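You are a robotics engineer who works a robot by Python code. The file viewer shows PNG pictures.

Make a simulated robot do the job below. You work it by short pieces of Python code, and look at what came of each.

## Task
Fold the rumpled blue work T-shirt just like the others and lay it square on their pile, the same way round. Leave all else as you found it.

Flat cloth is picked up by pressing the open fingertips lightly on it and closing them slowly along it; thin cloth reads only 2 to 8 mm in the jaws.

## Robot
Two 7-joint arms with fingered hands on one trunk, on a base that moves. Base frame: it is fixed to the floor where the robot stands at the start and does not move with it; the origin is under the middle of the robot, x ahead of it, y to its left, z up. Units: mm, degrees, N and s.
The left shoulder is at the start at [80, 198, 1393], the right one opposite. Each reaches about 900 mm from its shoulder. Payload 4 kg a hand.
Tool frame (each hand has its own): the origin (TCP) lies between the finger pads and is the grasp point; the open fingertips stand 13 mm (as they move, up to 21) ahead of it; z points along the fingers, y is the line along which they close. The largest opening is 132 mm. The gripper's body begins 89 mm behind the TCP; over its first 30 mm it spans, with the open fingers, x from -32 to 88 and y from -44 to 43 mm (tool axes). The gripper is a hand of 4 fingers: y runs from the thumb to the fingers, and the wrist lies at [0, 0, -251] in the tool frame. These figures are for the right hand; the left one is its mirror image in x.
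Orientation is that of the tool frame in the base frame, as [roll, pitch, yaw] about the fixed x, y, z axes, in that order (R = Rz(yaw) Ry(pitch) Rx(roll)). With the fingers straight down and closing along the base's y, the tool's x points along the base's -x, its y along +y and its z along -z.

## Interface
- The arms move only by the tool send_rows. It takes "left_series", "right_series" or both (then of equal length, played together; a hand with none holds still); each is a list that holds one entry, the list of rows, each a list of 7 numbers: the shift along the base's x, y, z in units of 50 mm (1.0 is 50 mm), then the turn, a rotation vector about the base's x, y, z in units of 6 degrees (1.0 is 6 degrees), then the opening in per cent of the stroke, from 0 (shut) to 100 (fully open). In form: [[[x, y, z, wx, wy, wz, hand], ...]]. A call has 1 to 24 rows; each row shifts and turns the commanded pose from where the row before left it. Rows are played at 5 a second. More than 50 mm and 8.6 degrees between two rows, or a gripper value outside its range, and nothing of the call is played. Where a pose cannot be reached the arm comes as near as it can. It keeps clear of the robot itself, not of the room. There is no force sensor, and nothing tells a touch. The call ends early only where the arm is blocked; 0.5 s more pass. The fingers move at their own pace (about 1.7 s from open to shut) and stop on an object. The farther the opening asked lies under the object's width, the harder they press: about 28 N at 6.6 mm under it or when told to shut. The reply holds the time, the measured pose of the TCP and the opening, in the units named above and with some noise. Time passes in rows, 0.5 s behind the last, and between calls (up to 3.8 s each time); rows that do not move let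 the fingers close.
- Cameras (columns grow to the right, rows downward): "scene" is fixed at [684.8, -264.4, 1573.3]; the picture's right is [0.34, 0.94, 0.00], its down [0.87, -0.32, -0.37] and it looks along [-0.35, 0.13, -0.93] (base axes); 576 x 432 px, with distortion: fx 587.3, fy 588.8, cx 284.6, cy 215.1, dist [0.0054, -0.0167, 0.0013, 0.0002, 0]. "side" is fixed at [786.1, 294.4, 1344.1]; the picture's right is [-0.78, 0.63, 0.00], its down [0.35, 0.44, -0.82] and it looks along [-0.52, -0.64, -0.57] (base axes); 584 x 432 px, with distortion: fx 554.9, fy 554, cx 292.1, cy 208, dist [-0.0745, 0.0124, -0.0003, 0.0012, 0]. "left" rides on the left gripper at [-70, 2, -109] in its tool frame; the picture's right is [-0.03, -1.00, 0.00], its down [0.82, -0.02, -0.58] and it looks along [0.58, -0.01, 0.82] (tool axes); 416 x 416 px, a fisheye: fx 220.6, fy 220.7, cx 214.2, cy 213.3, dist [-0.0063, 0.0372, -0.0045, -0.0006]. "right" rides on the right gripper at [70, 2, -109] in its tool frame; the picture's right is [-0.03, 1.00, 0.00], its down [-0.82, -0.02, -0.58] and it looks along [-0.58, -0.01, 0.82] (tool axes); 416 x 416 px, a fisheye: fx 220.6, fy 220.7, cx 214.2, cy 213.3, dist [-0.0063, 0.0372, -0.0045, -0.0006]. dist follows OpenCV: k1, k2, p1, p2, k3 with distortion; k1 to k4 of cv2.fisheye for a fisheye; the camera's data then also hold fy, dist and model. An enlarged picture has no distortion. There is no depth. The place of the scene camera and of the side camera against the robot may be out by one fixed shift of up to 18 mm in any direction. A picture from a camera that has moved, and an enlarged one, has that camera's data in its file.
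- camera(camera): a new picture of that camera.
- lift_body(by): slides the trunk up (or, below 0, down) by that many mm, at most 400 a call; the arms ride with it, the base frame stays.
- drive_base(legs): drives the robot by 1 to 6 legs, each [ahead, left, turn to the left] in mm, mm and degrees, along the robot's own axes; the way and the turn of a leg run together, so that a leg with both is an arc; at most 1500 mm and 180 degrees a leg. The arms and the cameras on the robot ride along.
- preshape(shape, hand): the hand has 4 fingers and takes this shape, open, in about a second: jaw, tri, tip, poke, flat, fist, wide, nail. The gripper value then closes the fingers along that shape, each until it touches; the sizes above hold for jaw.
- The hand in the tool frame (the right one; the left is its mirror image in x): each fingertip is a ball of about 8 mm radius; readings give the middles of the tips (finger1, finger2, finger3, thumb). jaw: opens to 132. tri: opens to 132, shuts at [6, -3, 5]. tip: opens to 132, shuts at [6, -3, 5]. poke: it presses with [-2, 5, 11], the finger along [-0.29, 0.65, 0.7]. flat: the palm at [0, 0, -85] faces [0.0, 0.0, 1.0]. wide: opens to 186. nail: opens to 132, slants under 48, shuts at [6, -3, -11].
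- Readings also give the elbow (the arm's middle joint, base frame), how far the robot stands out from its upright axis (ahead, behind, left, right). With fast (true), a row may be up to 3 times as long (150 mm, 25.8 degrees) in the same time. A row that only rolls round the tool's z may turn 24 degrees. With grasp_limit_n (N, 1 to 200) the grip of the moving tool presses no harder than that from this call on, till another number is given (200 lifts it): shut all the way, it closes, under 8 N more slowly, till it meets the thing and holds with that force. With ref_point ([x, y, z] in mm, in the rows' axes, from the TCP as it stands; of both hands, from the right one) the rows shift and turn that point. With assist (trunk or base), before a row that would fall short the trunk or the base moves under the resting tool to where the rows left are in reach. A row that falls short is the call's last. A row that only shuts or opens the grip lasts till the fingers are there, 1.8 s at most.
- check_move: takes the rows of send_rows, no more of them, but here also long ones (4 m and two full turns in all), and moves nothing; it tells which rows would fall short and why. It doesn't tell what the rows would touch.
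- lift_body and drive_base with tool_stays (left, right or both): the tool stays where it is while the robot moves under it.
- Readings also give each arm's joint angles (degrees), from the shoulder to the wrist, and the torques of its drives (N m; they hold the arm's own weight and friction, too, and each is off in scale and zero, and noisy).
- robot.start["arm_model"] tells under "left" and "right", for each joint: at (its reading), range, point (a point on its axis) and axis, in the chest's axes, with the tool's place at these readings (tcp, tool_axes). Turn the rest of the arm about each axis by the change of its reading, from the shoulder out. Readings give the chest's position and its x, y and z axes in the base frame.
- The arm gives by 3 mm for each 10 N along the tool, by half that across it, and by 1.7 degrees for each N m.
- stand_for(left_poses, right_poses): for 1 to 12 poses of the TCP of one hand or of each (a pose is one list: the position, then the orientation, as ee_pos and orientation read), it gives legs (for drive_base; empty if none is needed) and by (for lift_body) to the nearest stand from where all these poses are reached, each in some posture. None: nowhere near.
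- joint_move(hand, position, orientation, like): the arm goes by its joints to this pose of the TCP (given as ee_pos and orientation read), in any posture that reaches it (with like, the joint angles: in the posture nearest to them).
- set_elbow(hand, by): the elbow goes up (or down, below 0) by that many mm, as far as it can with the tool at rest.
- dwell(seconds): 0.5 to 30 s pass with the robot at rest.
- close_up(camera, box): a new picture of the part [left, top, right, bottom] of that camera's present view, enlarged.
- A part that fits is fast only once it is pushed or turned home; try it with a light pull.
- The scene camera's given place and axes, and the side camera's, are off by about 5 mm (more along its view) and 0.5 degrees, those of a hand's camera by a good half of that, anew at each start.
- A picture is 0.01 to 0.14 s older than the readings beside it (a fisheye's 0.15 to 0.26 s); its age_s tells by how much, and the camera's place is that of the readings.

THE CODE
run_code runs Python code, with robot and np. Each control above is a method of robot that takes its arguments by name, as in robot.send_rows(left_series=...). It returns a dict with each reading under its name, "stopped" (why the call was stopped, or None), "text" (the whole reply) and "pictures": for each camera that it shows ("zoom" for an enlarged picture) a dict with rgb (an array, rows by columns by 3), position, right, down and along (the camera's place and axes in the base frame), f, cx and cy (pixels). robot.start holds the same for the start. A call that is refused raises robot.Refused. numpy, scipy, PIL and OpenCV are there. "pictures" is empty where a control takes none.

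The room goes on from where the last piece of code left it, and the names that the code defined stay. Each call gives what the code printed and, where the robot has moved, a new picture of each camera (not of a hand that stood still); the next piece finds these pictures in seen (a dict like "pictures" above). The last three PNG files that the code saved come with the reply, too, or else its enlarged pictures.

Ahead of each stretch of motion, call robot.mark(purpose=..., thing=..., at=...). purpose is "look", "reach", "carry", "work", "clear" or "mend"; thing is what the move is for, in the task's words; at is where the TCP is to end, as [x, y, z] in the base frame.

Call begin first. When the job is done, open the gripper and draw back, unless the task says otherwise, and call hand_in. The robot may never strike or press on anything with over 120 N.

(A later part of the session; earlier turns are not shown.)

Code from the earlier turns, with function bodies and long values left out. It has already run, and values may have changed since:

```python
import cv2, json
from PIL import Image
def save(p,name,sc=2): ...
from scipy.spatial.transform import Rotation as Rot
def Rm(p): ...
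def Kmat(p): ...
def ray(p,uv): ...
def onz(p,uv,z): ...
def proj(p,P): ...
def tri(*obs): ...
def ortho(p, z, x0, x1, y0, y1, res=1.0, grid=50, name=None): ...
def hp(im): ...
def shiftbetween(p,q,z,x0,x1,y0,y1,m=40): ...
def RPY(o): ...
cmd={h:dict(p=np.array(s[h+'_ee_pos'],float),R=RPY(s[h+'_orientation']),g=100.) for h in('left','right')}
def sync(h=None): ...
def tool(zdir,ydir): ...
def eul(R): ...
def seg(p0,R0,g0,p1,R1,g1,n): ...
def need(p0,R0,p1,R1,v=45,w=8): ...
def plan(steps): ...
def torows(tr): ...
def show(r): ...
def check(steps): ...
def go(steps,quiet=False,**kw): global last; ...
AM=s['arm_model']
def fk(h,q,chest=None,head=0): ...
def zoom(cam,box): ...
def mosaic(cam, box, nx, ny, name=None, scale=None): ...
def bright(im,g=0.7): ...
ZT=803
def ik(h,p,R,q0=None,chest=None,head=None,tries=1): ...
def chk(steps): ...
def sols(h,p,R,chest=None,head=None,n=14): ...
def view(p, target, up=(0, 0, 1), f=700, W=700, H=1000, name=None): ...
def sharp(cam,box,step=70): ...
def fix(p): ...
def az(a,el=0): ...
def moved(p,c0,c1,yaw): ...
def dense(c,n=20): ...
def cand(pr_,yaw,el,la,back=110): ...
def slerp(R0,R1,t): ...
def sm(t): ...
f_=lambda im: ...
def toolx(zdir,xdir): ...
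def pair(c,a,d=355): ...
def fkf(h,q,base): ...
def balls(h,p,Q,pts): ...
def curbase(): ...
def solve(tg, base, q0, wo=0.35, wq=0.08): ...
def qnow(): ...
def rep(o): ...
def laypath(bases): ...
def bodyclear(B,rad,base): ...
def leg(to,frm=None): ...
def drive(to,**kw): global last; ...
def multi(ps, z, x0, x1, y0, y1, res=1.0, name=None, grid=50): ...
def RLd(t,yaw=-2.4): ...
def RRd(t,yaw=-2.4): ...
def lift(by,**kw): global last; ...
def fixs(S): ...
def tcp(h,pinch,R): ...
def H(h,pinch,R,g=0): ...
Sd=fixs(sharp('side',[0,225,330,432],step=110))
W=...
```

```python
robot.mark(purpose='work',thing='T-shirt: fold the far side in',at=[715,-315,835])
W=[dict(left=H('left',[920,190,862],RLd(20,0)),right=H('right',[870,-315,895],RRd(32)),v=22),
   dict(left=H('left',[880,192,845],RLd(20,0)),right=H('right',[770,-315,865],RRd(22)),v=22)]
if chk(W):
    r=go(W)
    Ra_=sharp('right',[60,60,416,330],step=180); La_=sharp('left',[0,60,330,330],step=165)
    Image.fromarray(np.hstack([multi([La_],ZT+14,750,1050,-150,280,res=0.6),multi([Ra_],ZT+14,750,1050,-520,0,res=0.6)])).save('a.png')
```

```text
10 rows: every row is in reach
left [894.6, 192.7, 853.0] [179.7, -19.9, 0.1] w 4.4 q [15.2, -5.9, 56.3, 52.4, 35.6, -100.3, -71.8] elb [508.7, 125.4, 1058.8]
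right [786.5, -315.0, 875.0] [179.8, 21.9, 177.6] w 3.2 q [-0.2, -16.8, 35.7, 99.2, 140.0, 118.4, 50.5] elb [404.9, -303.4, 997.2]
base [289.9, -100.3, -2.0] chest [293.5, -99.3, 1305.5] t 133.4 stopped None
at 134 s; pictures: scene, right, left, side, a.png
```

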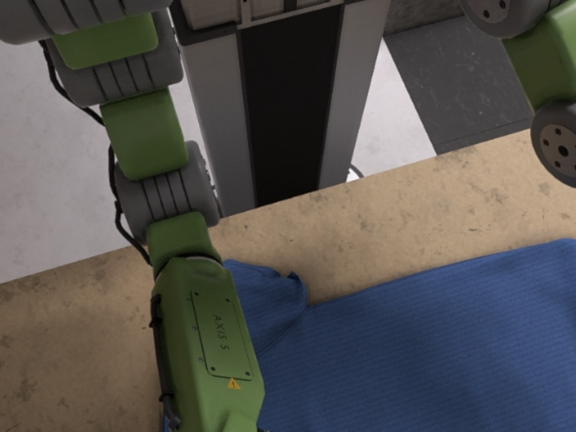

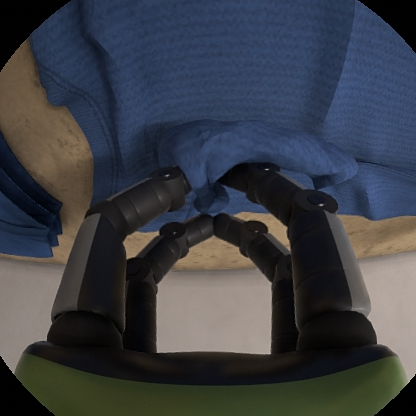

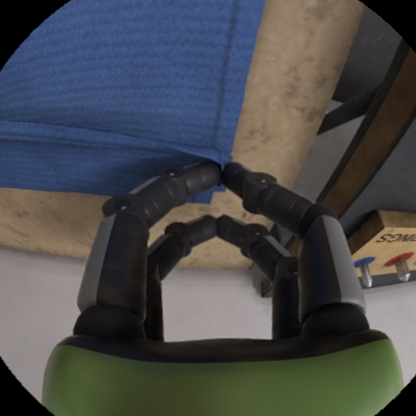

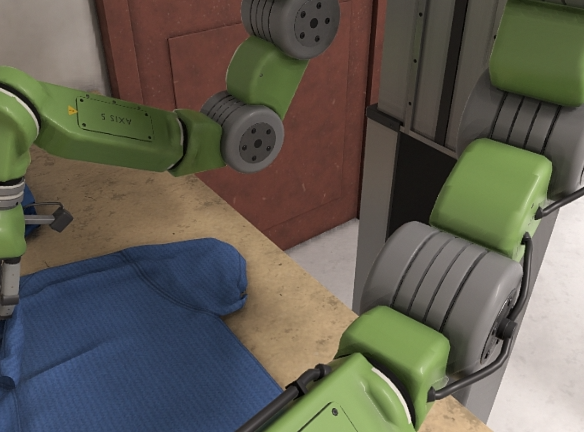

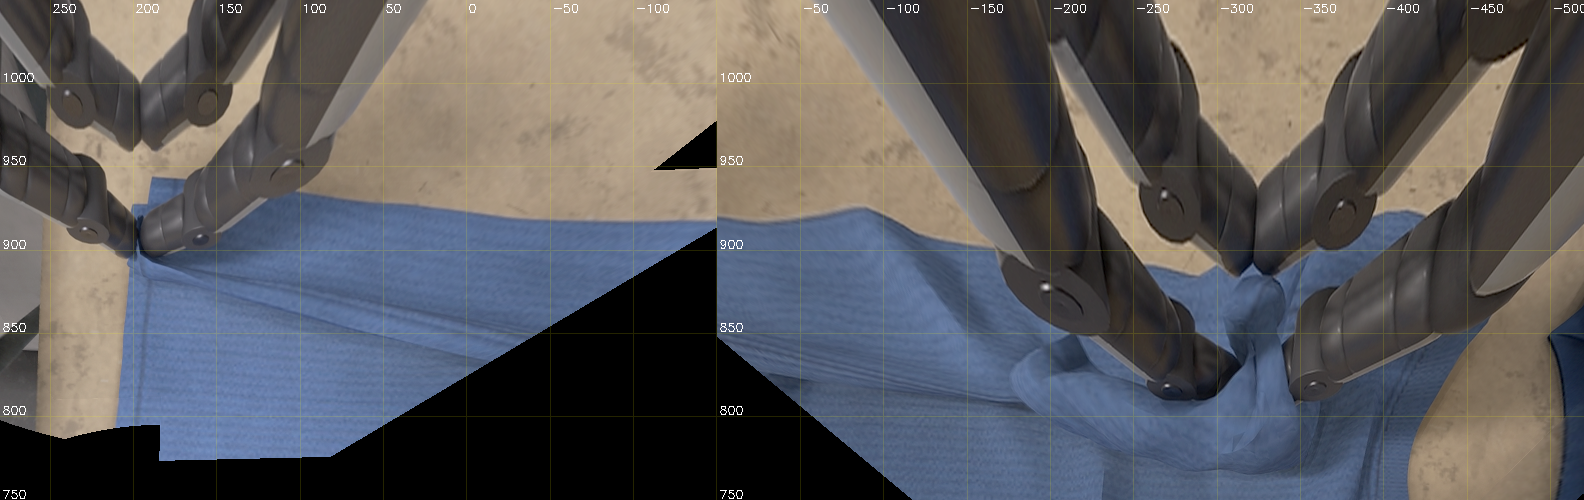

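```python
W=[dict(left=H('left',[862,194,826],RLd(25,0)),right=H('right',[815,-320,880],RRd(52)),v=15,w=6)]
if chk(W):
    r=go(W)
    Ra_=sharp('right',[60,0,416,300],step=180)
    Image.fromarray(np.hstack([multi([Ra_],ZT+14,700,1050,-520,0,res=0.6),cv2.resize(bright(zoom('right',[60,0,380,260])['rgb']),(583,584))[:len(np.arange(1050,700,-0.6))]])).save('a.png')
```

```text
6 rows: every row is in reach
left [877.1, 194.0, 837.2] [-179.9, -24.7, 0.1] w 4.3 q [16.5, -13.6, 55.4, 59.6, 33.7, -92.6, -76.8] elb [476.5, 118.9, 1040.5]
right [823.2, -320.0, 896.3] [179.9, 51.8, 177.7] w 2.9 q [0.6, -23.5, 21.2, 112.3, 161.8, 68.1, 70.9] elb [325.2, -296.3, 983.2]
base [289.9, -100.3, -2.0] chest [293.7, -100.0, 1303.9] t 135.8 stopped None
at 136 s; pictures: scene, right, left, side, a.png
```

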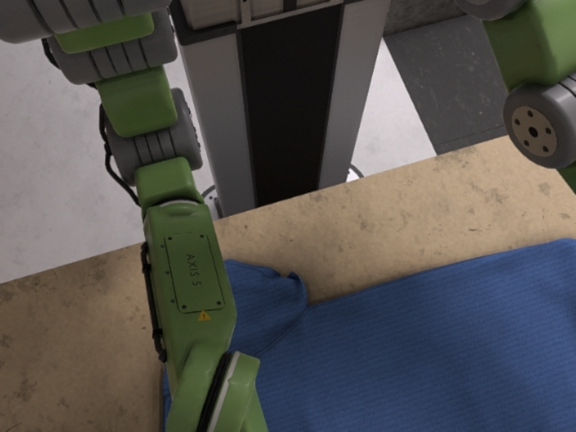

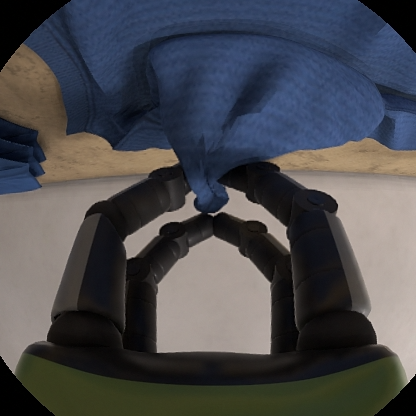

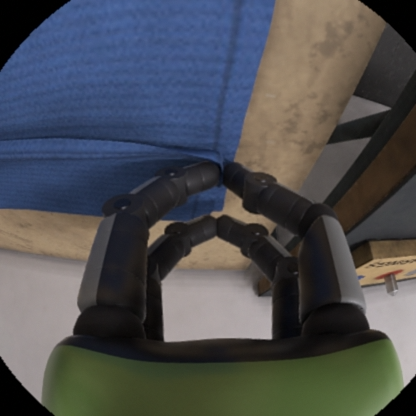

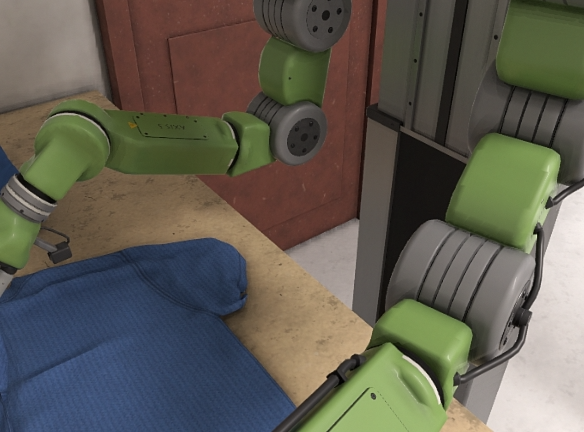

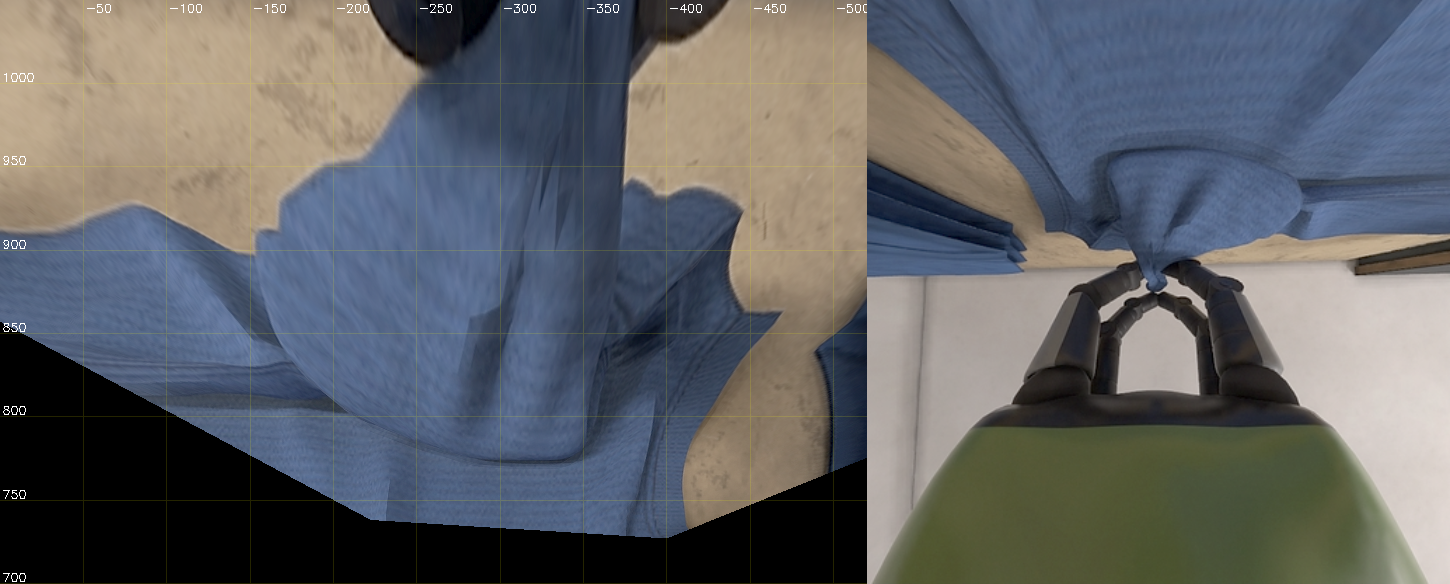

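```python
robot.mark(purpose='work',thing='T-shirt: lay the far sleeve across the back',at=[705,-320,850])
p=cmd['left']['p']
r=go([dict(left=(None,None,30),n=3),dict(left=(p+[-10,-10,60],None,40),v=30),dict(left=(p+[-20,-60,230],RLd(12),100))],quiet=True)
r=drive([110,-100,-2.0],tool_stays='right'); cmd['right']['g']=0
W=[dict(right=H('right',[750,-320,868],RRd(52)),v=18),dict(right=H('right',[712,-320,842],RRd(50)),v=15)]
if chk(W):
    r=go(W)
    LL=sharp('left',[0,0,400,300],step=135)
    multi([LL],ZT+10,500,1050,-560,280,res=0.85,name='a.png')
```

```text
left [677.1, 135.4, 1065.8] [179.9, -12.0, -2.1] w 131.8 q [7.9, -4.0, 90.6, 39.5, 64.9, -151.3, -34.1] elb [354.8, 112.9, 1162.3]
right [826.2, -320.1, 895.6] [179.9, 51.7, 177.8] w 2.8 q [-0.4, 11.3, 14.1, 80.3, 162.5, 62.9, 73.7] elb [320.5, -305.7, 1007.4]
base [112.7, -101.3, -1.7] chest [116.1, -101.0, 1305.3] t 144.3 stopped None
8 rows: every row is in reach
left [677.7, 135.0, 1066.4] [179.9, -12.0, -2.1] w 131.8 q [7.9, -4.0, 90.6, 39.4, 64.9, -151.3, -34.2] elb [354.8, 112.9, 1162.3]
right [720.6, -319.1, 856.3] [-179.8, 50.5, 177.5] w 2.8 q [-0.3, -7.8, 15.7, 96.5, 162.2, 63.1, 73.8] elb [218.0, -303.3, 979.8]
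base [112.8, -101.3, -1.7] chest [113.6, -100.3, 1304.7] t 146.4 stopped None
at 147 s; pictures: scene, right, left, side, a.png
```

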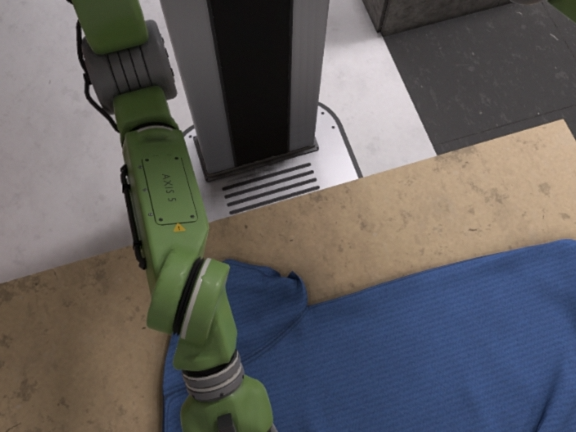

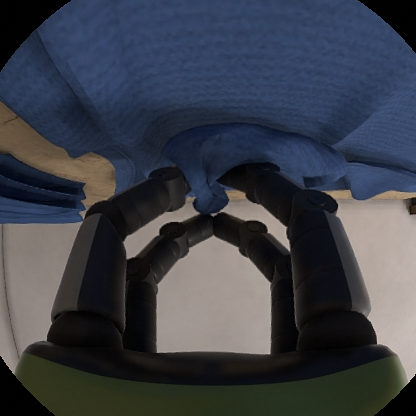

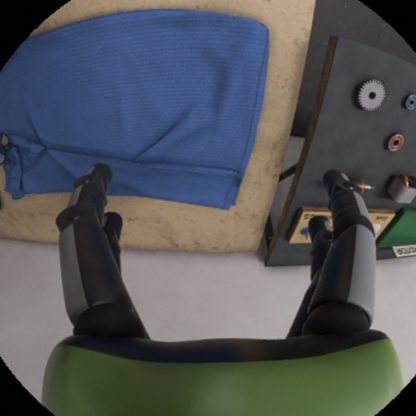

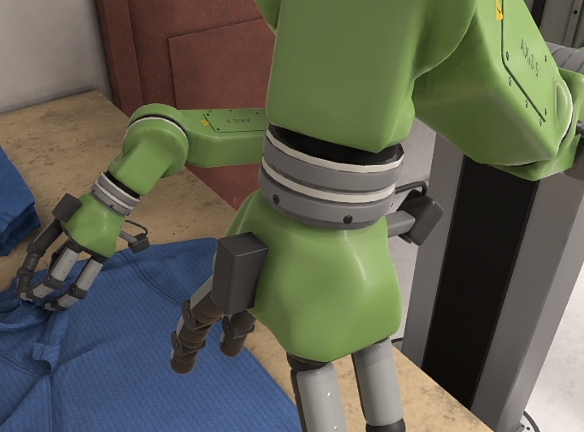

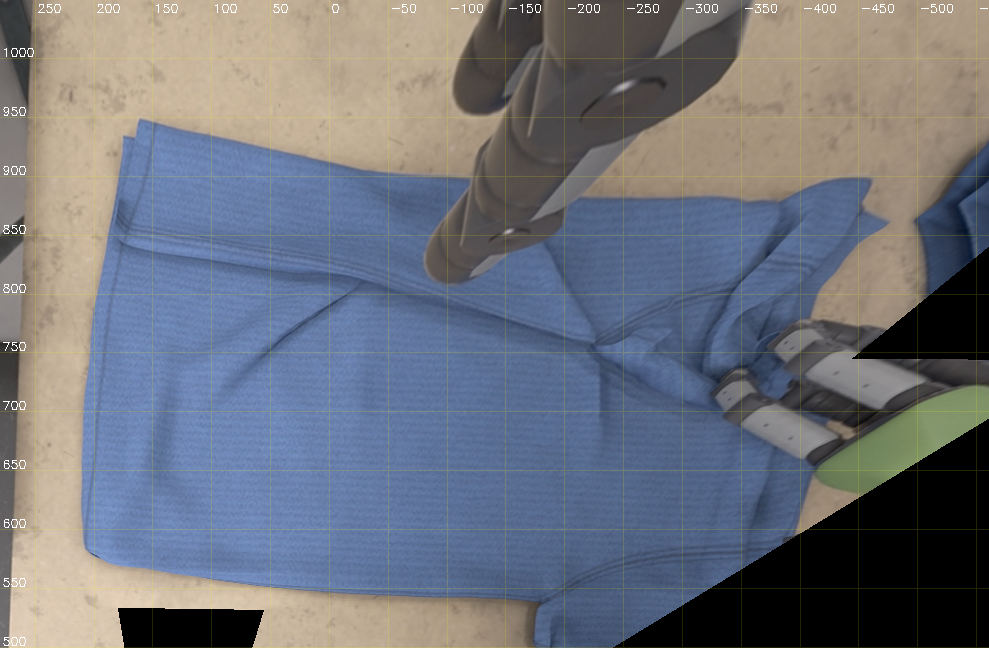

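```python
robot.mark(purpose='mend',thing='T-shirt: reset the far fold line',at=[800,-318,858])
W=[dict(right=H('right',[800,-318,940],RRd(48)),v=35),dict(right=H('right',[885,-315,968],RRd(45)),v=35)]
assert chk(W); r=go(W,quiet=True)
r=drive([240,-105,-1.7]); cmd['right']['g']=0
W=[dict(right=H('right',[1055,-315,880],RRd(45)),v=25),dict(right=H('right',[970,-312,880],RRd(50)),v=25),dict(right=H('right',[880,-310,870],RRd(52)),v=22)]
assert chk(W); r=go(W)
LL=sharp('left',[0,0,400,250],step=135)
multi([LL],ZT+10,650,1080,-560,280,res=0.85,name='a.png');
```

```text
7 rows: every row is in reach
left [806.2, 131.4, 1067.0] [179.9, -11.9, -2.1] w 131.8 q [8.0, -4.4, 90.9, 39.5, 65.0, -151.4, -34.1] elb [478.7, 106.4, 1163.8]
right [1021.5, -318.8, 980.1] [179.9, 45.0, 177.4] w 3.0 q [-1.3, 30.3, 17.5, 65.5, 155.7, 80.6, 68.9] elb [543.4, -309.3, 1075.7]
base [237.6, -99.9, -2.0] chest [242.6, -105.0, 1303.9] t 150.5 stopped None
13 rows: every row is in reach
left [804.3, 131.8, 1066.5] [179.9, -12.0, -2.1] w 131.8 q [7.9, -4.0, 90.6, 39.4, 64.9, -151.3, -34.2] elb [482.2, 105.4, 1161.2]
right [886.4, -310.7, 889.0] [-179.9, 52.0, 177.4] w 2.5 q [-2.4, -1.9, 17.7, 92.2, 159.4, 65.6, 75.4] elb [385.4, -305.2, 984.6]
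base [237.5, -99.9, -2.0] chest [241.2, -103.7, 1305.0] t 153.7 stopped None
at 154 s; pictures: scene, right, left, side, a.png
```

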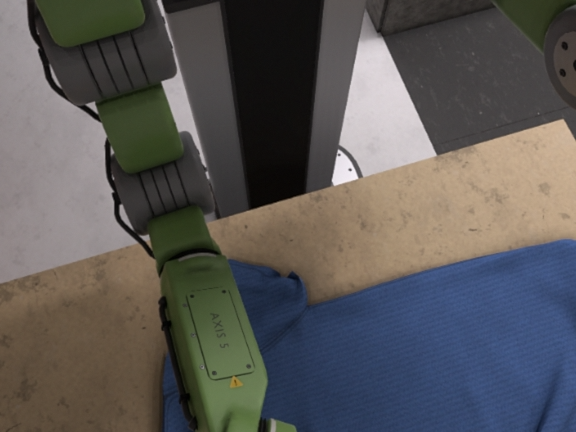

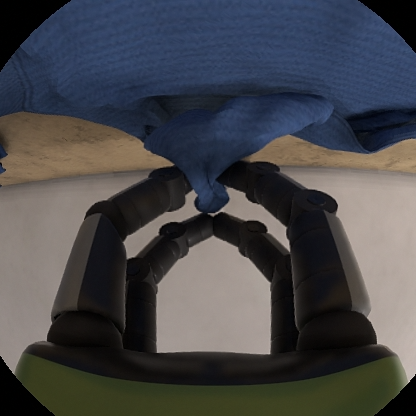

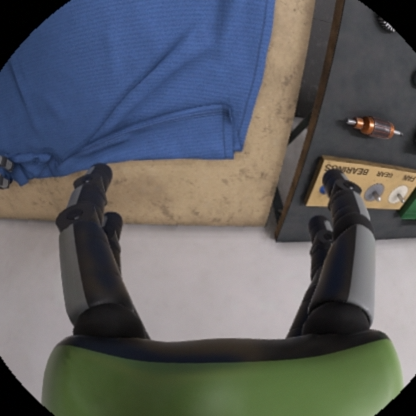

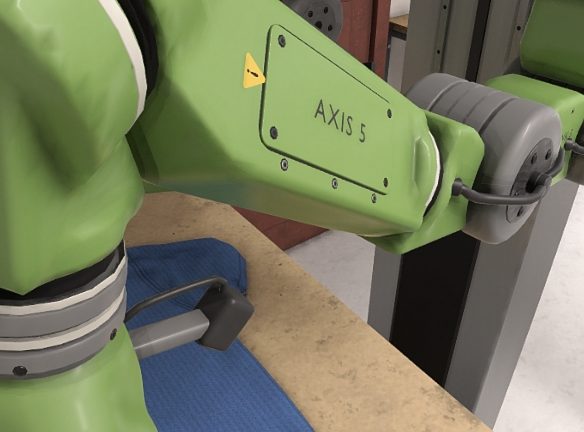

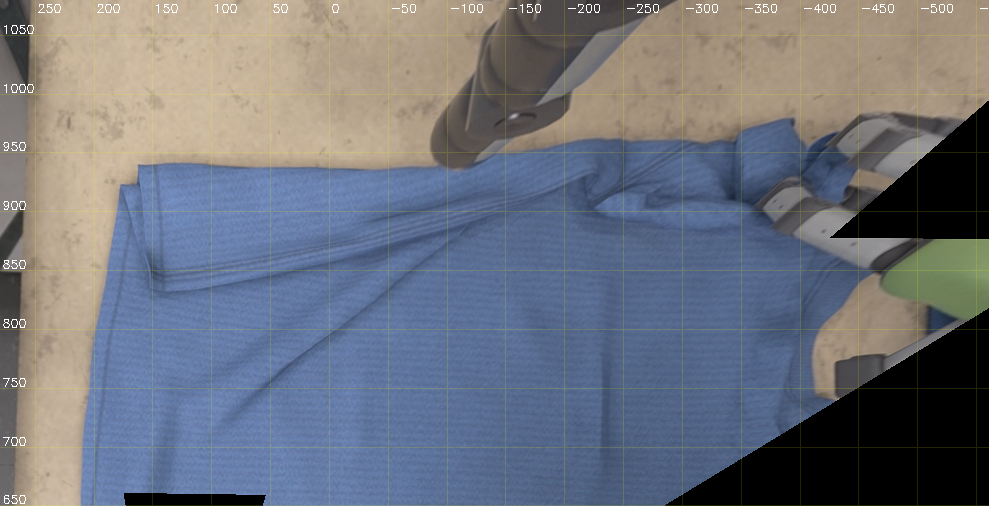

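```python
robot.mark(purpose='work',thing='T-shirt: fold the far side in',at=[820,-308,865])
W=[dict(right=H('right',[812,-308,848],RRd(52)),v=16)]
assert chk(W); r=go(W)
LL=sharp('left',[0,60,300,230],step=100)
multi([LL],ZT+12,700,1020,-520,240,res=0.7,name='a.png');
```

```text
5 rows: every row is in reach
left [804.1, 131.8, 1066.5] [179.9, -12.0, -2.1] w 131.8 q [7.9, -3.9, 90.5, 39.4, 64.9, -151.2, -34.2] elb [482.2, 105.4, 1161.2]
right [819.0, -309.5, 866.6] [-179.9, 52.0, 177.4] w 2.5 q [-2.8, -14.0, 17.2, 102.1, 159.9, 62.5, 77.1] elb [317.5, -304.2, 975.8]
base [237.5, -99.9, -2.0] chest [240.7, -103.8, 1305.0] t 155.8 stopped None
at 156 s; pictures: scene, right, side, a.png
```

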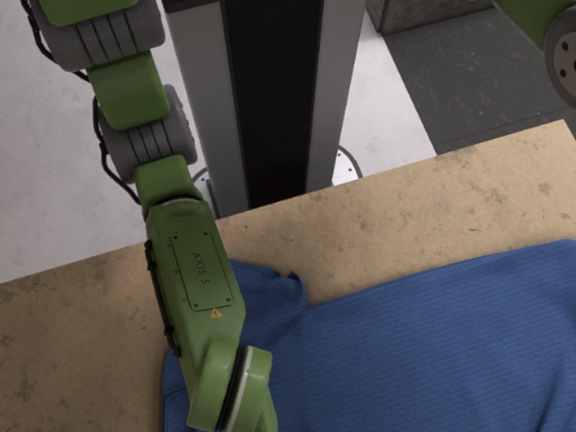

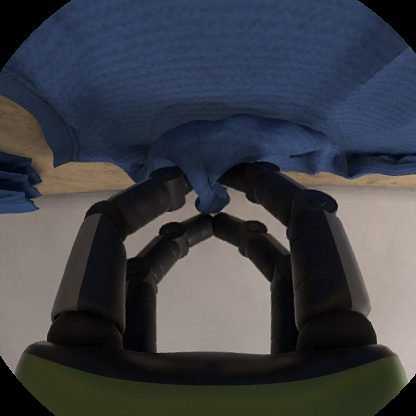

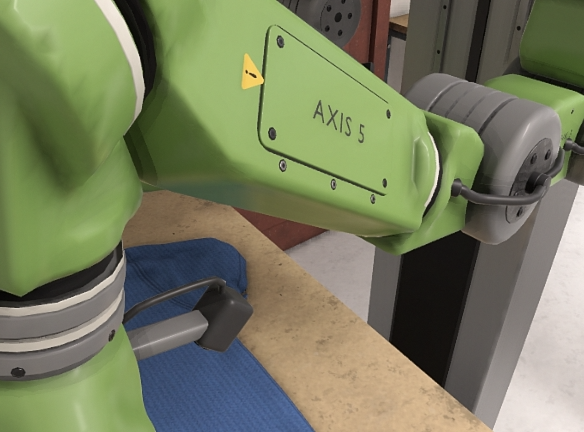

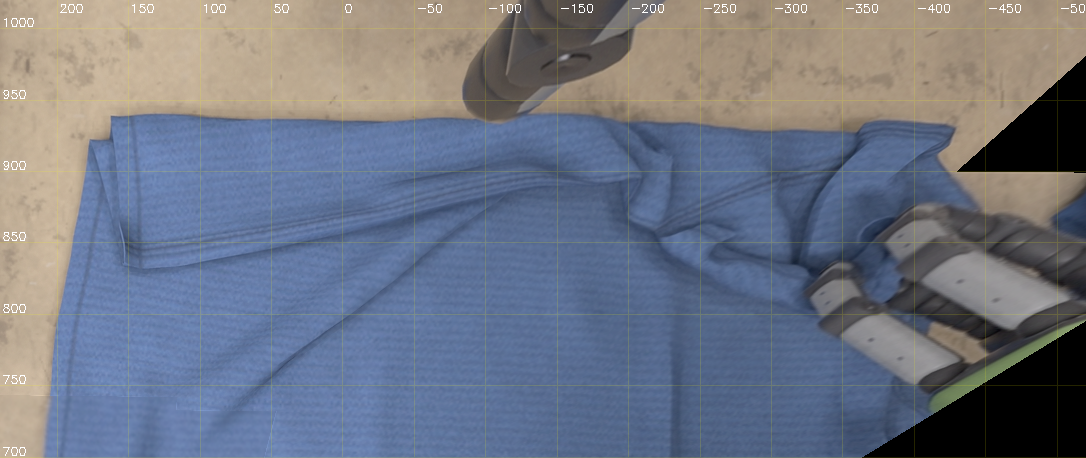

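```python
r=go([dict(right=H('right',[790,-316,842],RRd(52)),v=12)],quiet=True)
robot.mark(purpose='clear',thing='T-shirt far sleeve',at=[770,-310,1060])
p=cmd['right']['p']
W=[dict(right=(None,None,40),n=4),dict(right=(p+[-15,0,45],RRd(42),55),v=25),dict(right=([770,-300,1050],RRd(15),100))]
assert chk(W); r=go(W)
RS_=sharp('right',[40,0,400,250],step=125)
multi([RS_],ZT+12,640,1020,-520,0,res=0.5,name='a.png');
```

```text
10 rows: every row is in reach
left [803.1, 130.8, 1065.6] [179.9, -12.0, -2.1] w 131.8 q [7.9, -4.1, 90.7, 39.5, 65.0, -151.3, -34.1] elb [482.2, 105.4, 1161.2]
right [768.7, -302.0, 1051.7] [-180.0, 15.4, 177.8] w 107.9 q [-2.9, -9.3, 77.7, 65.3, 103.7, 165.2, 17.1] elb [451.6, -303.5, 1112.5]
base [237.5, -99.9, -2.0] chest [241.7, -104.2, 1303.0] t 161.3 stopped None
at 162 s; pictures: scene, right, side, a.png
```

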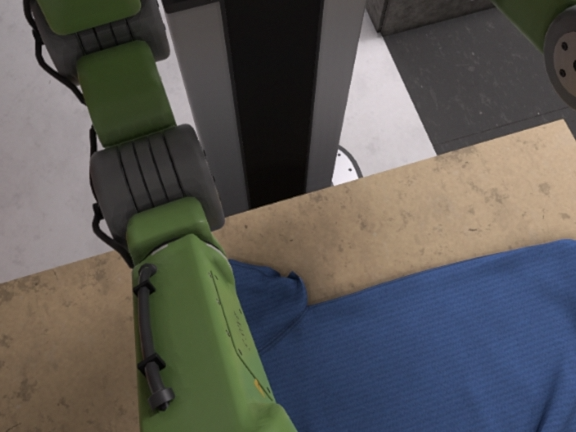

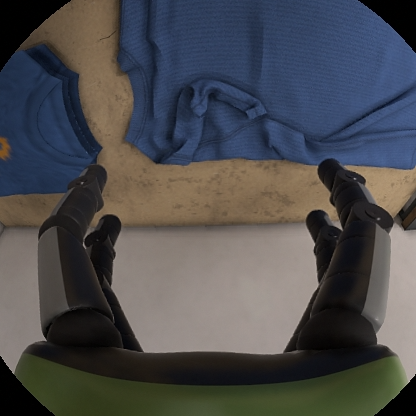

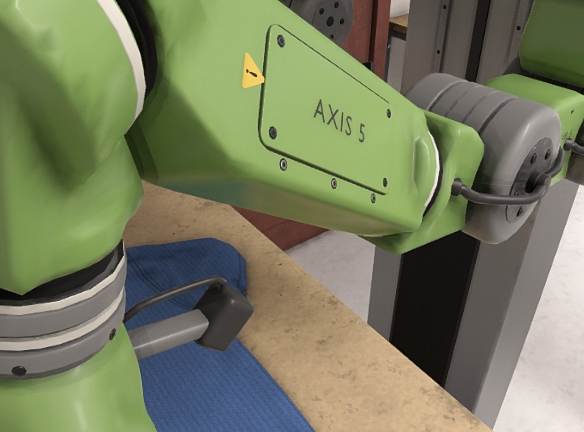

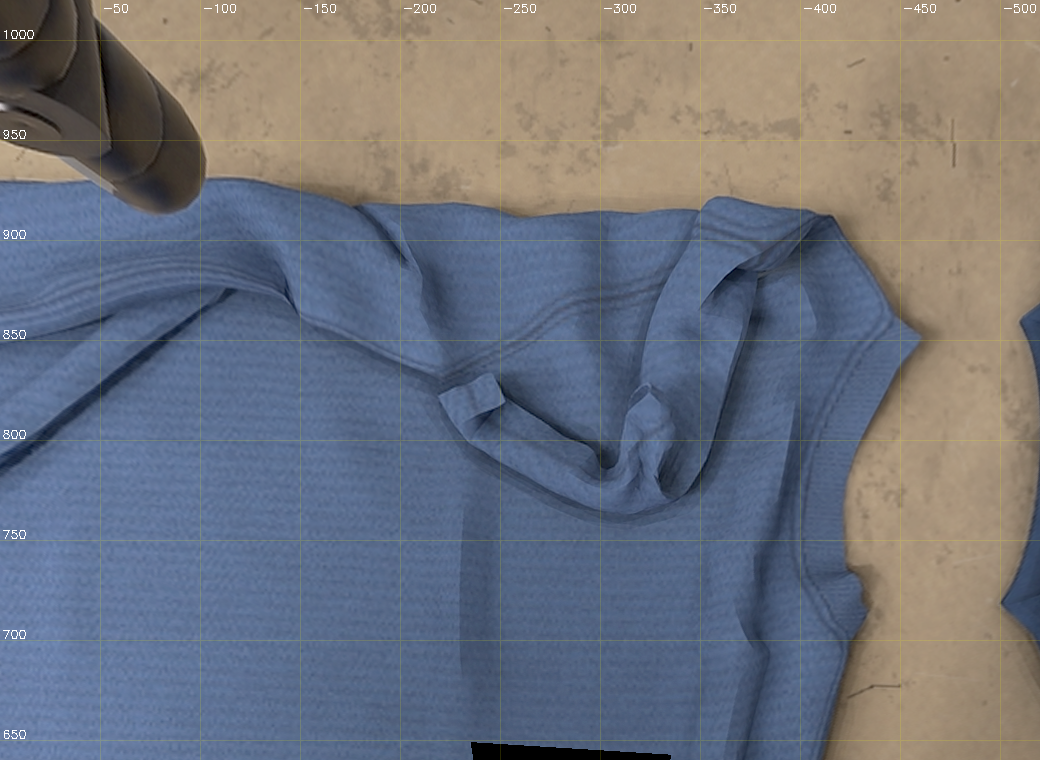

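```python
LL=sharp('left',[0,100,90,200],step=50)
Va=view(RS_,[820,-300,815],up=(1,0,0),f=1100,W=750,H=650); Vb=view(LL,[820,-300,815],f=1900,W=850,H=650)
Image.fromarray(bright(np.hstack([Va['rgb'],Vb['rgb']]),0.55)).save('a.png')
```

```text
at 162 s; pictures: a.png
```

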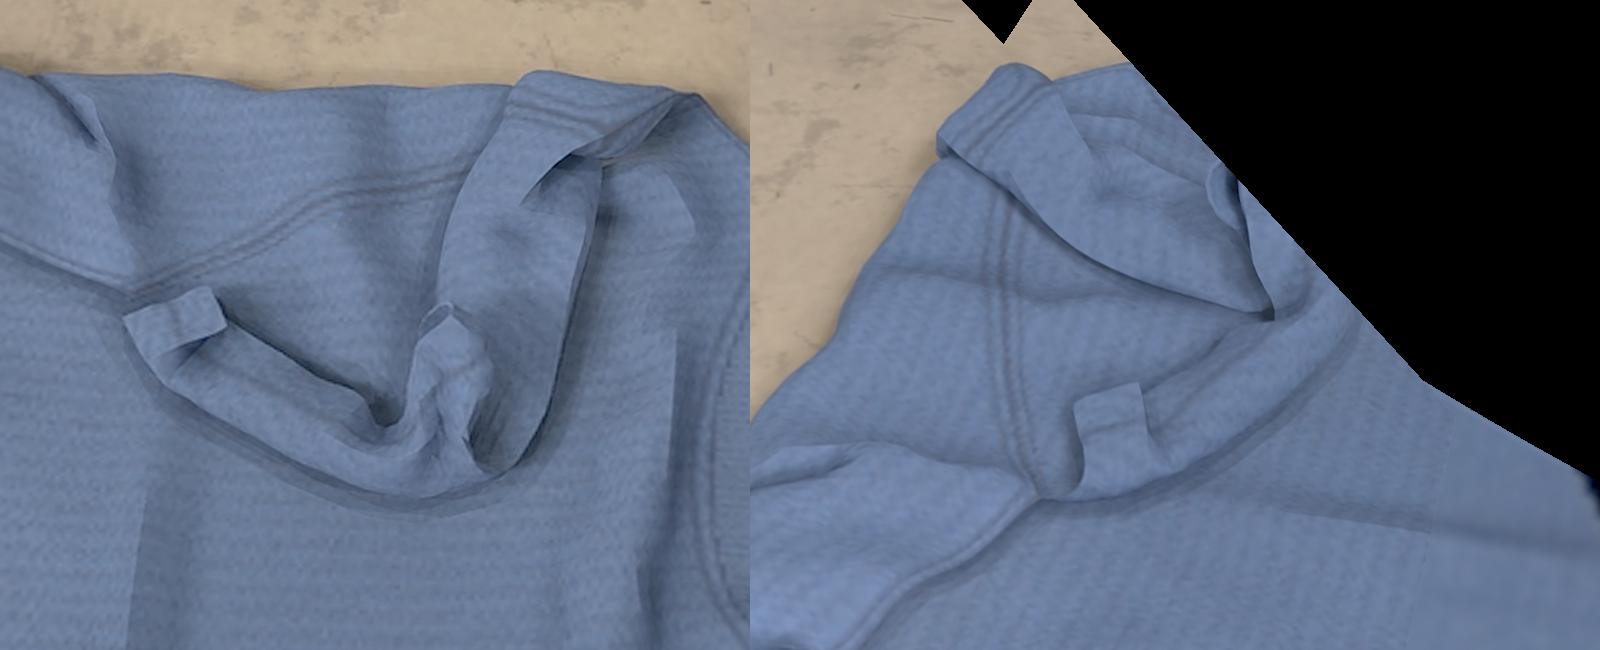

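```python
for n,a,b in [('cuff corner',(227,330),(1140-750,383)),('armpit',(133,293),(1040-750,493)),('tip',(445,304),(1215-750,170)),('seam on roll',(512,113),(985-750,133)),('cuff corner2',(210,286),(1075-750,402))]:
    print(n,tri((Va,a),(Vb,b)))
```

```text
cuff corner (array([ 815.7, -254.4,  827.8]), [3.4, 3.4])
armpit (array([ 835.1, -220.9,  813.1]), [3.0, 3.0])
tip (array([ 810.5, -319.4,  857. ]), [2.7, 2.7])
seam on roll (array([ 888.9, -344.8,  841.3]), [3.9, 3.9])
cuff corner2 (array([ 832.7, -247.5,  823.4]), [3.0, 3.0])
at 162 s; pictures: none, as the robot has not moved
```

```python
def spread(h,start,dirdeg,width,zt,R,n=13,g0=0):
    # far tips stay at start, the other pair travels along dirdeg
    d=az(dirdeg); up=R.apply([0,1,0]); up=up if up@d>0 else -up
    T=[]
    for i in range(1,n+1):
        w=g0+(width-g0)*i/n; T.append((np.array([start[0],start[1],zt+13])+up*(w-g0)/2,R,w/1.32))
    return {h:T}
Rs=tool(np.array([0,0,-1])+0.035*az(195),az(195))
robot.mark(purpose='work',thing='T-shirt: smooth the far sleeve',at=[798,-312,824])
W=[dict(right=([866,-292,900],Rs,0),w=8.4,n=9),dict(right=([862,-294,822.5],Rs,0),v=20)]
if chk(W):
    r=go(W,quiet=True); print(r['right_ee_pos'],r['right_grip_width'])
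    r=go(spread('right',[862,-294],195,132,809.5,Rs))
    LL=sharp('left',[0,80,110,210],step=65); Vb=view(LL,[800,-300,815],f=1500,W=850,H=600,name='a.png')
```

```text
17 rows: every row is in reach
[860.8, -294.3, 823.7] 0.2
left [803.9, 130.7, 1066.4] [179.9, -12.0, -2.1] w 131.8 q [8.0, -4.1, 89.0, 41.5, 65.7, -152.1, -33.4] elb [480.0, 103.8, 1163.8]
right [796.8, -311.7, 826.9] [178.0, 0.1, -74.9] w 94.3 q [-1.5, 7.8, 50.0, 38.5, 138.0, 121.2, -57.3] elb [495.4, -307.5, 1083.0]
base [237.5, -99.9, -2.0] chest [241.7, -105.2, 1308.0] t 168.5 stopped None
at 169 s; pictures: scene, right, side, a.png
```

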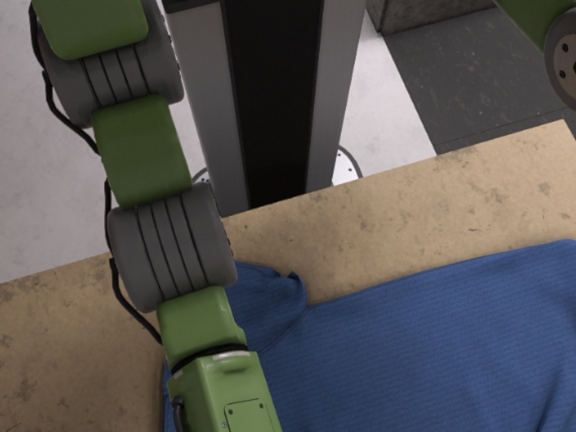

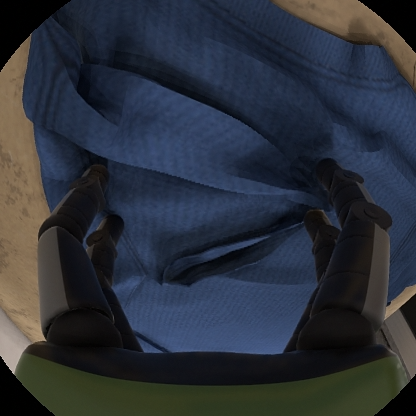

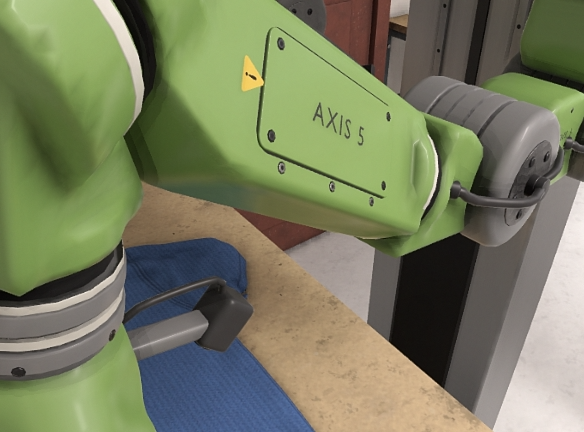

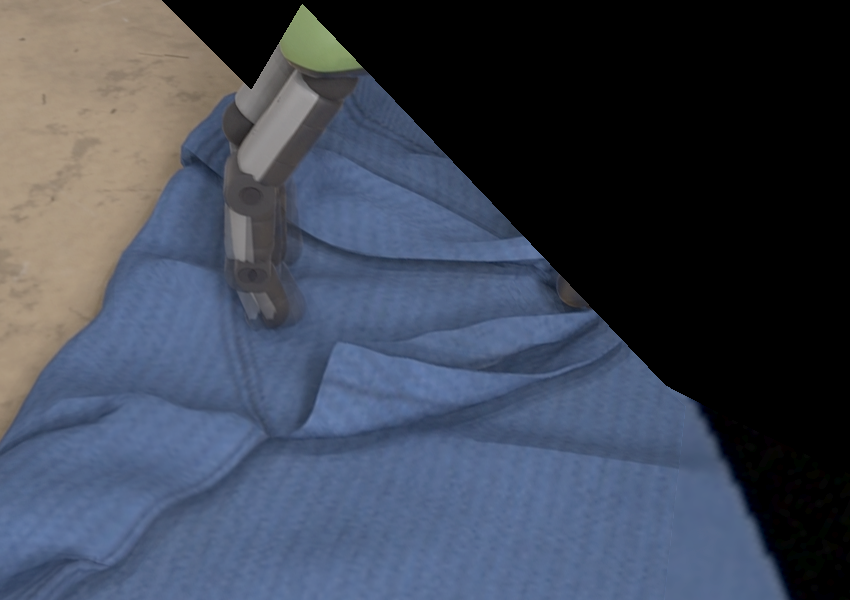

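```python
p=cmd['right']['p']
Rs2=RRd(0,5)
robot.mark(purpose='work',thing='T-shirt: smooth the far sleeve',at=[830,-320,824])
W=[dict(right=(p+[0,0,45],None,100),v=25),dict(right=([828,-292,915],Rs2,0),w=8.4)]
if chk(W):
    r=go(W)
    RS_=sharp('right',[60,0,380,200],step=160); LL=sharp('left',[0,80,110,210],step=65)
    Va=view(RS_,[820,-310,815],up=(1,0,0),f=600,W=750,H=650); Vb=view(LL,[820,-300,815],f=1500,W=850,H=650)
    Image.fromarray(bright(np.hstack([Va['rgb'],Vb['rgb']]),0.55)).save('a.png')
```

```text
14 rows: every row is in reach
left [804.2, 130.8, 1066.2] [179.9, -12.0, -2.1] w 131.8 q [8.0, -4.2, 89.0, 41.6, 65.7, -152.1, -33.4] elb [483.9, 107.0, 1161.5]
right [827.1, -292.1, 918.6] [-179.9, -0.1, -174.7] w 3.2 q [-3.5, 17.9, 42.6, 50.3, 123.3, 143.5, 29.7] elb [524.6, -299.7, 1096.4]
base [237.5, -99.9, -2.0] chest [242.2, -105.0, 1308.0] t 172.3 stopped None
at 172 s; pictures: scene, right, side, a.png
```

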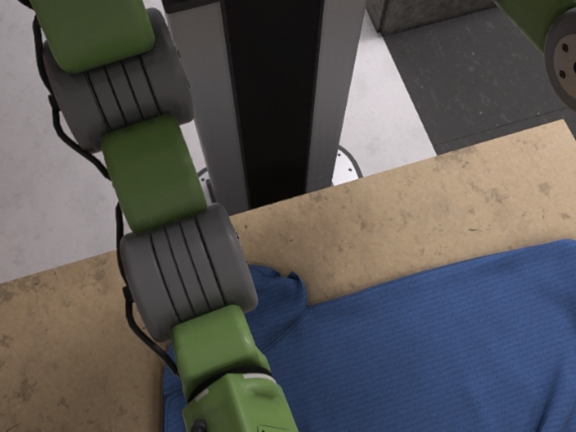

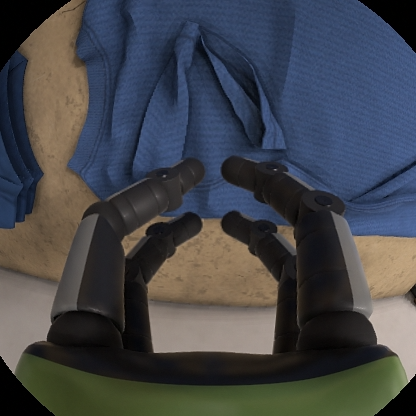

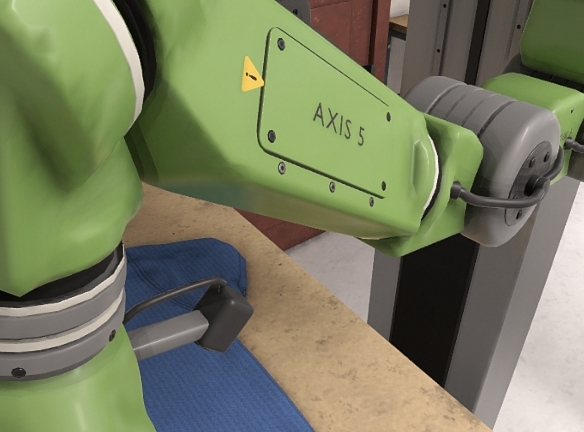

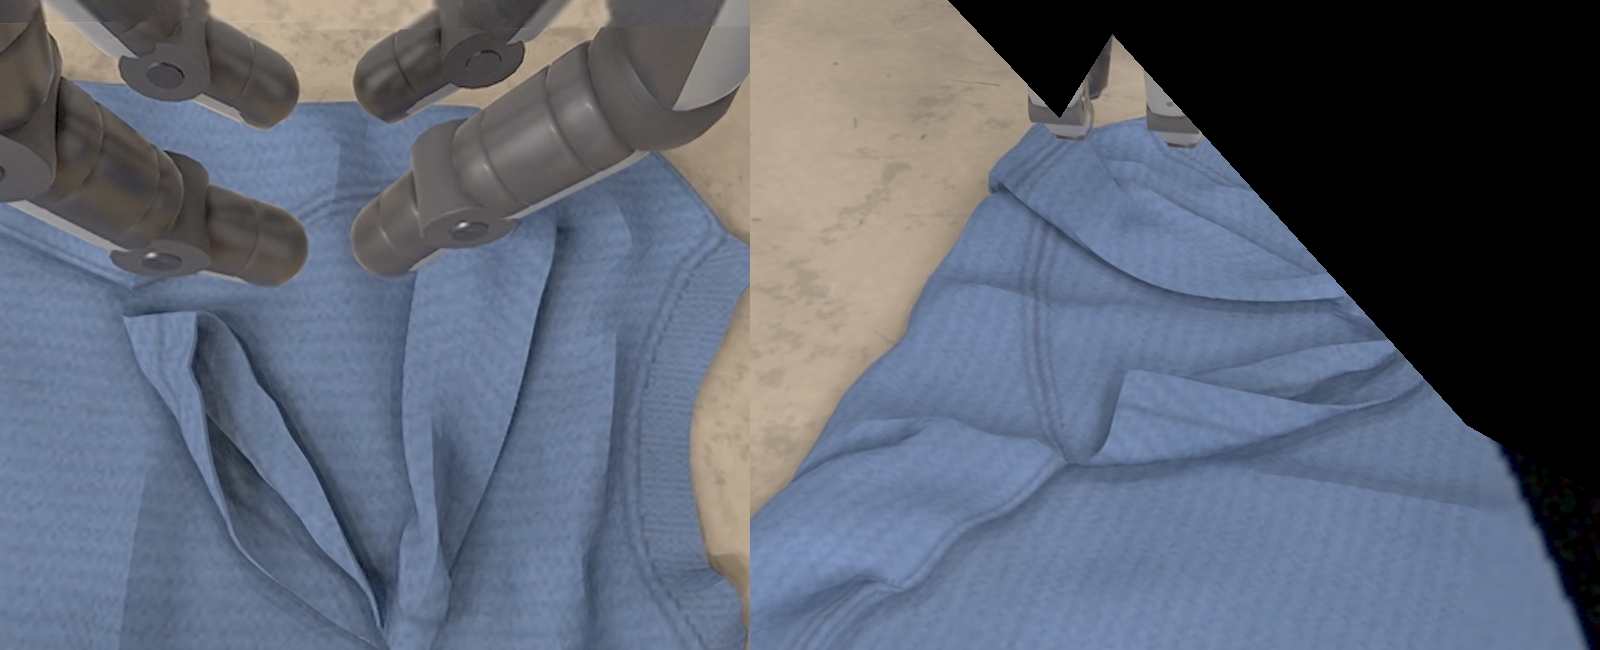

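```python
W=[dict(right=([812,-294,824],Rs2,0),v=25),dict(right=([812,-298,824],None,70),n=7),dict(right=([812,-306,824],None,100),n=4),dict(right=([812,-306,824],None,100),n=3),dict(right=([812,-310,950],RRd(5,5),100),v=35)]
r=go(W)
RS_=sharp('right',[40,0,400,220],step=180); LL=sharp('left',[0,80,110,210],step=65)
Vb=view(LL,[820,-300,815],f=1500,W=750,H=640)
Image.fromarray(np.hstack([multi([RS_],ZT+12,660,980,-480,-100,res=0.5),bright(Vb['rgb'],0.55)])).save('a.png')
```

```text
left [804.1, 130.8, 1066.2] [179.9, -12.0, -2.1] w 131.8 q [8.0, -4.1, 88.9, 41.5, 65.7, -152.1, -33.4] elb [482.4, 105.4, 1163.1]
right [811.9, -310.8, 951.8] [-179.7, 5.1, -174.9] w 132.0 q [-1.2, 9.2, 51.2, 58.1, 119.1, 149.4, 23.0] elb [501.1, -306.0, 1089.9]
base [237.5, -99.9, -2.0] chest [241.9, -105.1, 1308.0] t 180.3 stopped None
at 180 s; pictures: scene, right, side, a.png
```

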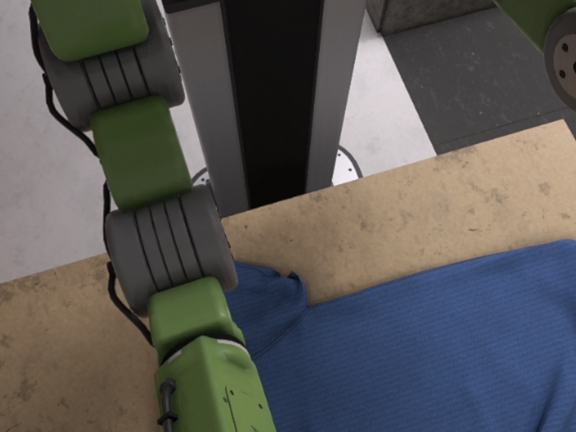

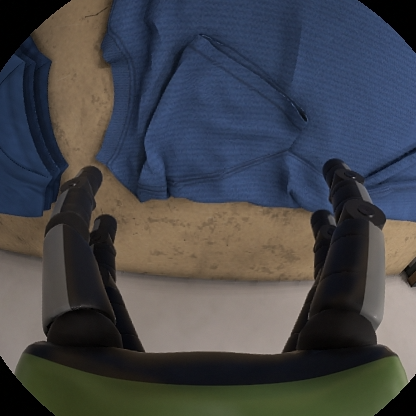

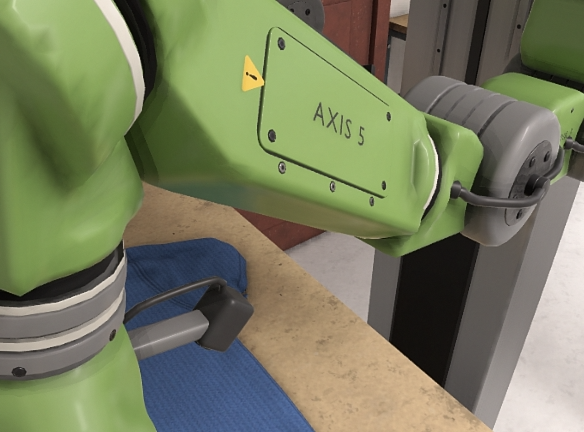

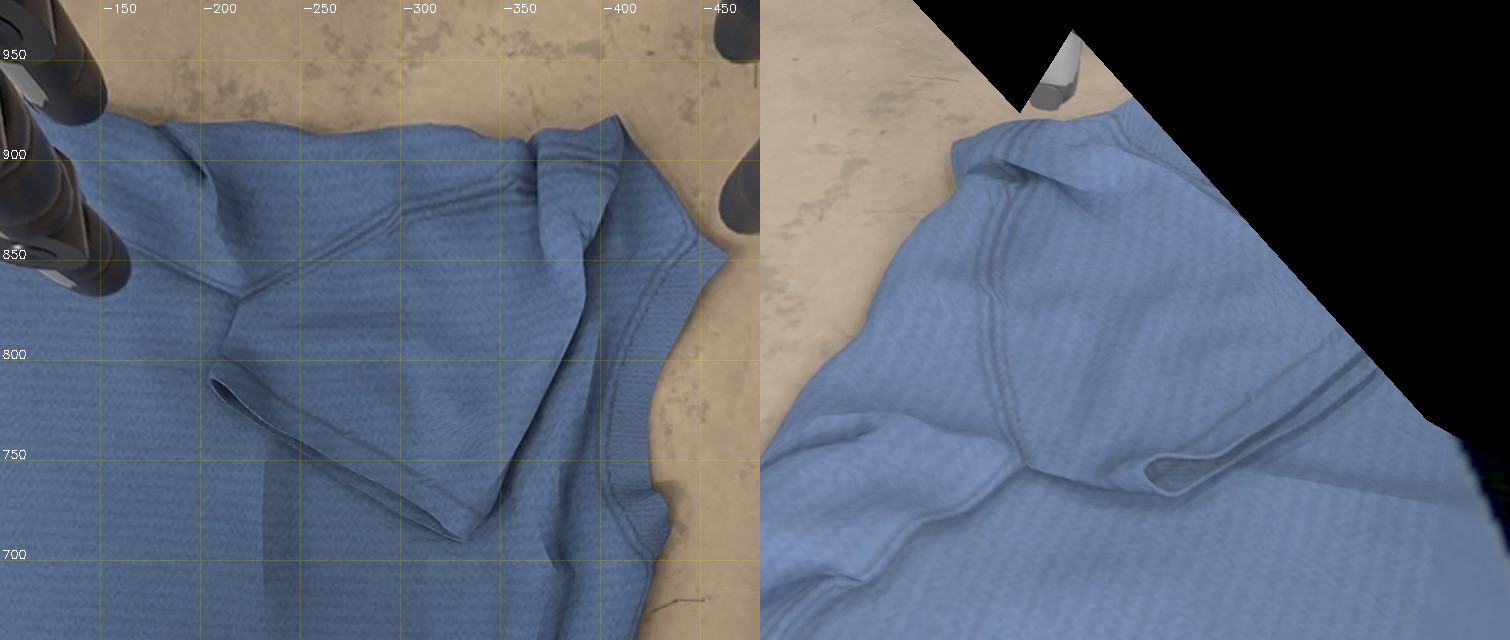

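```python
def Rv(h,camaz,tilt=0,tiltaz=0):
    # fingers down, camera toward azimuth camaz, fingers leaning by tilt toward tiltaz
    R=toolx([0,0,-1],az(camaz) if h=='right' else -az(camaz))
    return Rot.from_rotvec(np.radians(tilt)*az(tiltaz-90))*R
b=[100,-85,-2,1308]; q=qnow()
for l,r_ in [(([580,180,820],Rv('left',90),1),([452,-300,820],Rv('right',-90),1)),(([745,190,830],Rv('left',90,10,0),1),([830,-310,840],Rv('right',-90,25,0),1))]:
    o=solve(dict(left=l,right=r_),b,q); rep(o); q={h:o[h]['q'] for h in AM}
robot.mark(purpose='reach',thing="T-shirt's near sleeve and hem corner",at=[452,-300,900])
r=drive([100,-85,-2])
W=[dict(left=([582,178,930],Rv('left',90),70),right=([462,-300,915],Rv('right',-90),70),w=8)]
if chk(W):
    r=go(W)
    RS_=sharp('right',[60,20,380,330],step=160); LL=sharp('left',[60,20,380,330],step=160)
    Image.fromarray(np.hstack([multi([LL],ZT+6,480,720,60,280,res=0.35,grid=20),multi([RS_],ZT+8,380,620,-420,-150,res=0.35,grid=20)])).save('a.png')
```

```text
l e0 d1 z[-0.02, -0.0, -1.0] q[12, -13, 52, 65, 48, -132, -141] | r e0 d1 z[0.02, -0.01, -1.0] q[1, -16, 12, 118, 117, 150, -65] gap 257
  l e0 d0 z[0.18, -0.0, -0.98] q[11, 20, 31, 47, 35, -106, -155] | r e0 d3 z[0.42, -0.06, -0.91] q[-1, 42, -6, 60, 153, 85, -25] gap 280
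left [663.5, 145.2, 1067.4] [179.9, -12.1, -2.1] w 131.8 q [8.0, -4.0, 88.8, 41.5, 65.6, -152.1, -33.4] elb [345.7, 123.8, 1160.9]
right [672.2, -297.1, 952.0] [-179.7, 5.1, -174.9] w 132.0 q [-1.1, 9.3, 51.0, 58.0, 119.2, 149.3, 23.1] elb [364.5, -297.3, 1093.6]
base [99.9, -85.2, -1.8] chest [100.2, -90.3, 1307.7] t 182.2 stopped None
12 rows: every row is in reach
left [582.4, 177.0, 927.5] [180.0, 0.1, -90.1] w 86.0 q [12.5, -19.6, 79.1, 53.2, 60.3, -148.1, -130.3] elb [288.4, 125.0, 1098.2]
right [465.4, -298.6, 916.3] [179.6, 0.2, -90.1] w 90.4 q [-0.1, -44.0, 75.5, 85.0, 110.6, 159.0, -71.3] elb [173.8, -292.4, 1060.4]
base [100.1, -85.2, -1.8] chest [102.1, -91.3, 1308.0] t 185.2 stopped None
at 185 s; pictures: scene, right, left, side, a.png
```

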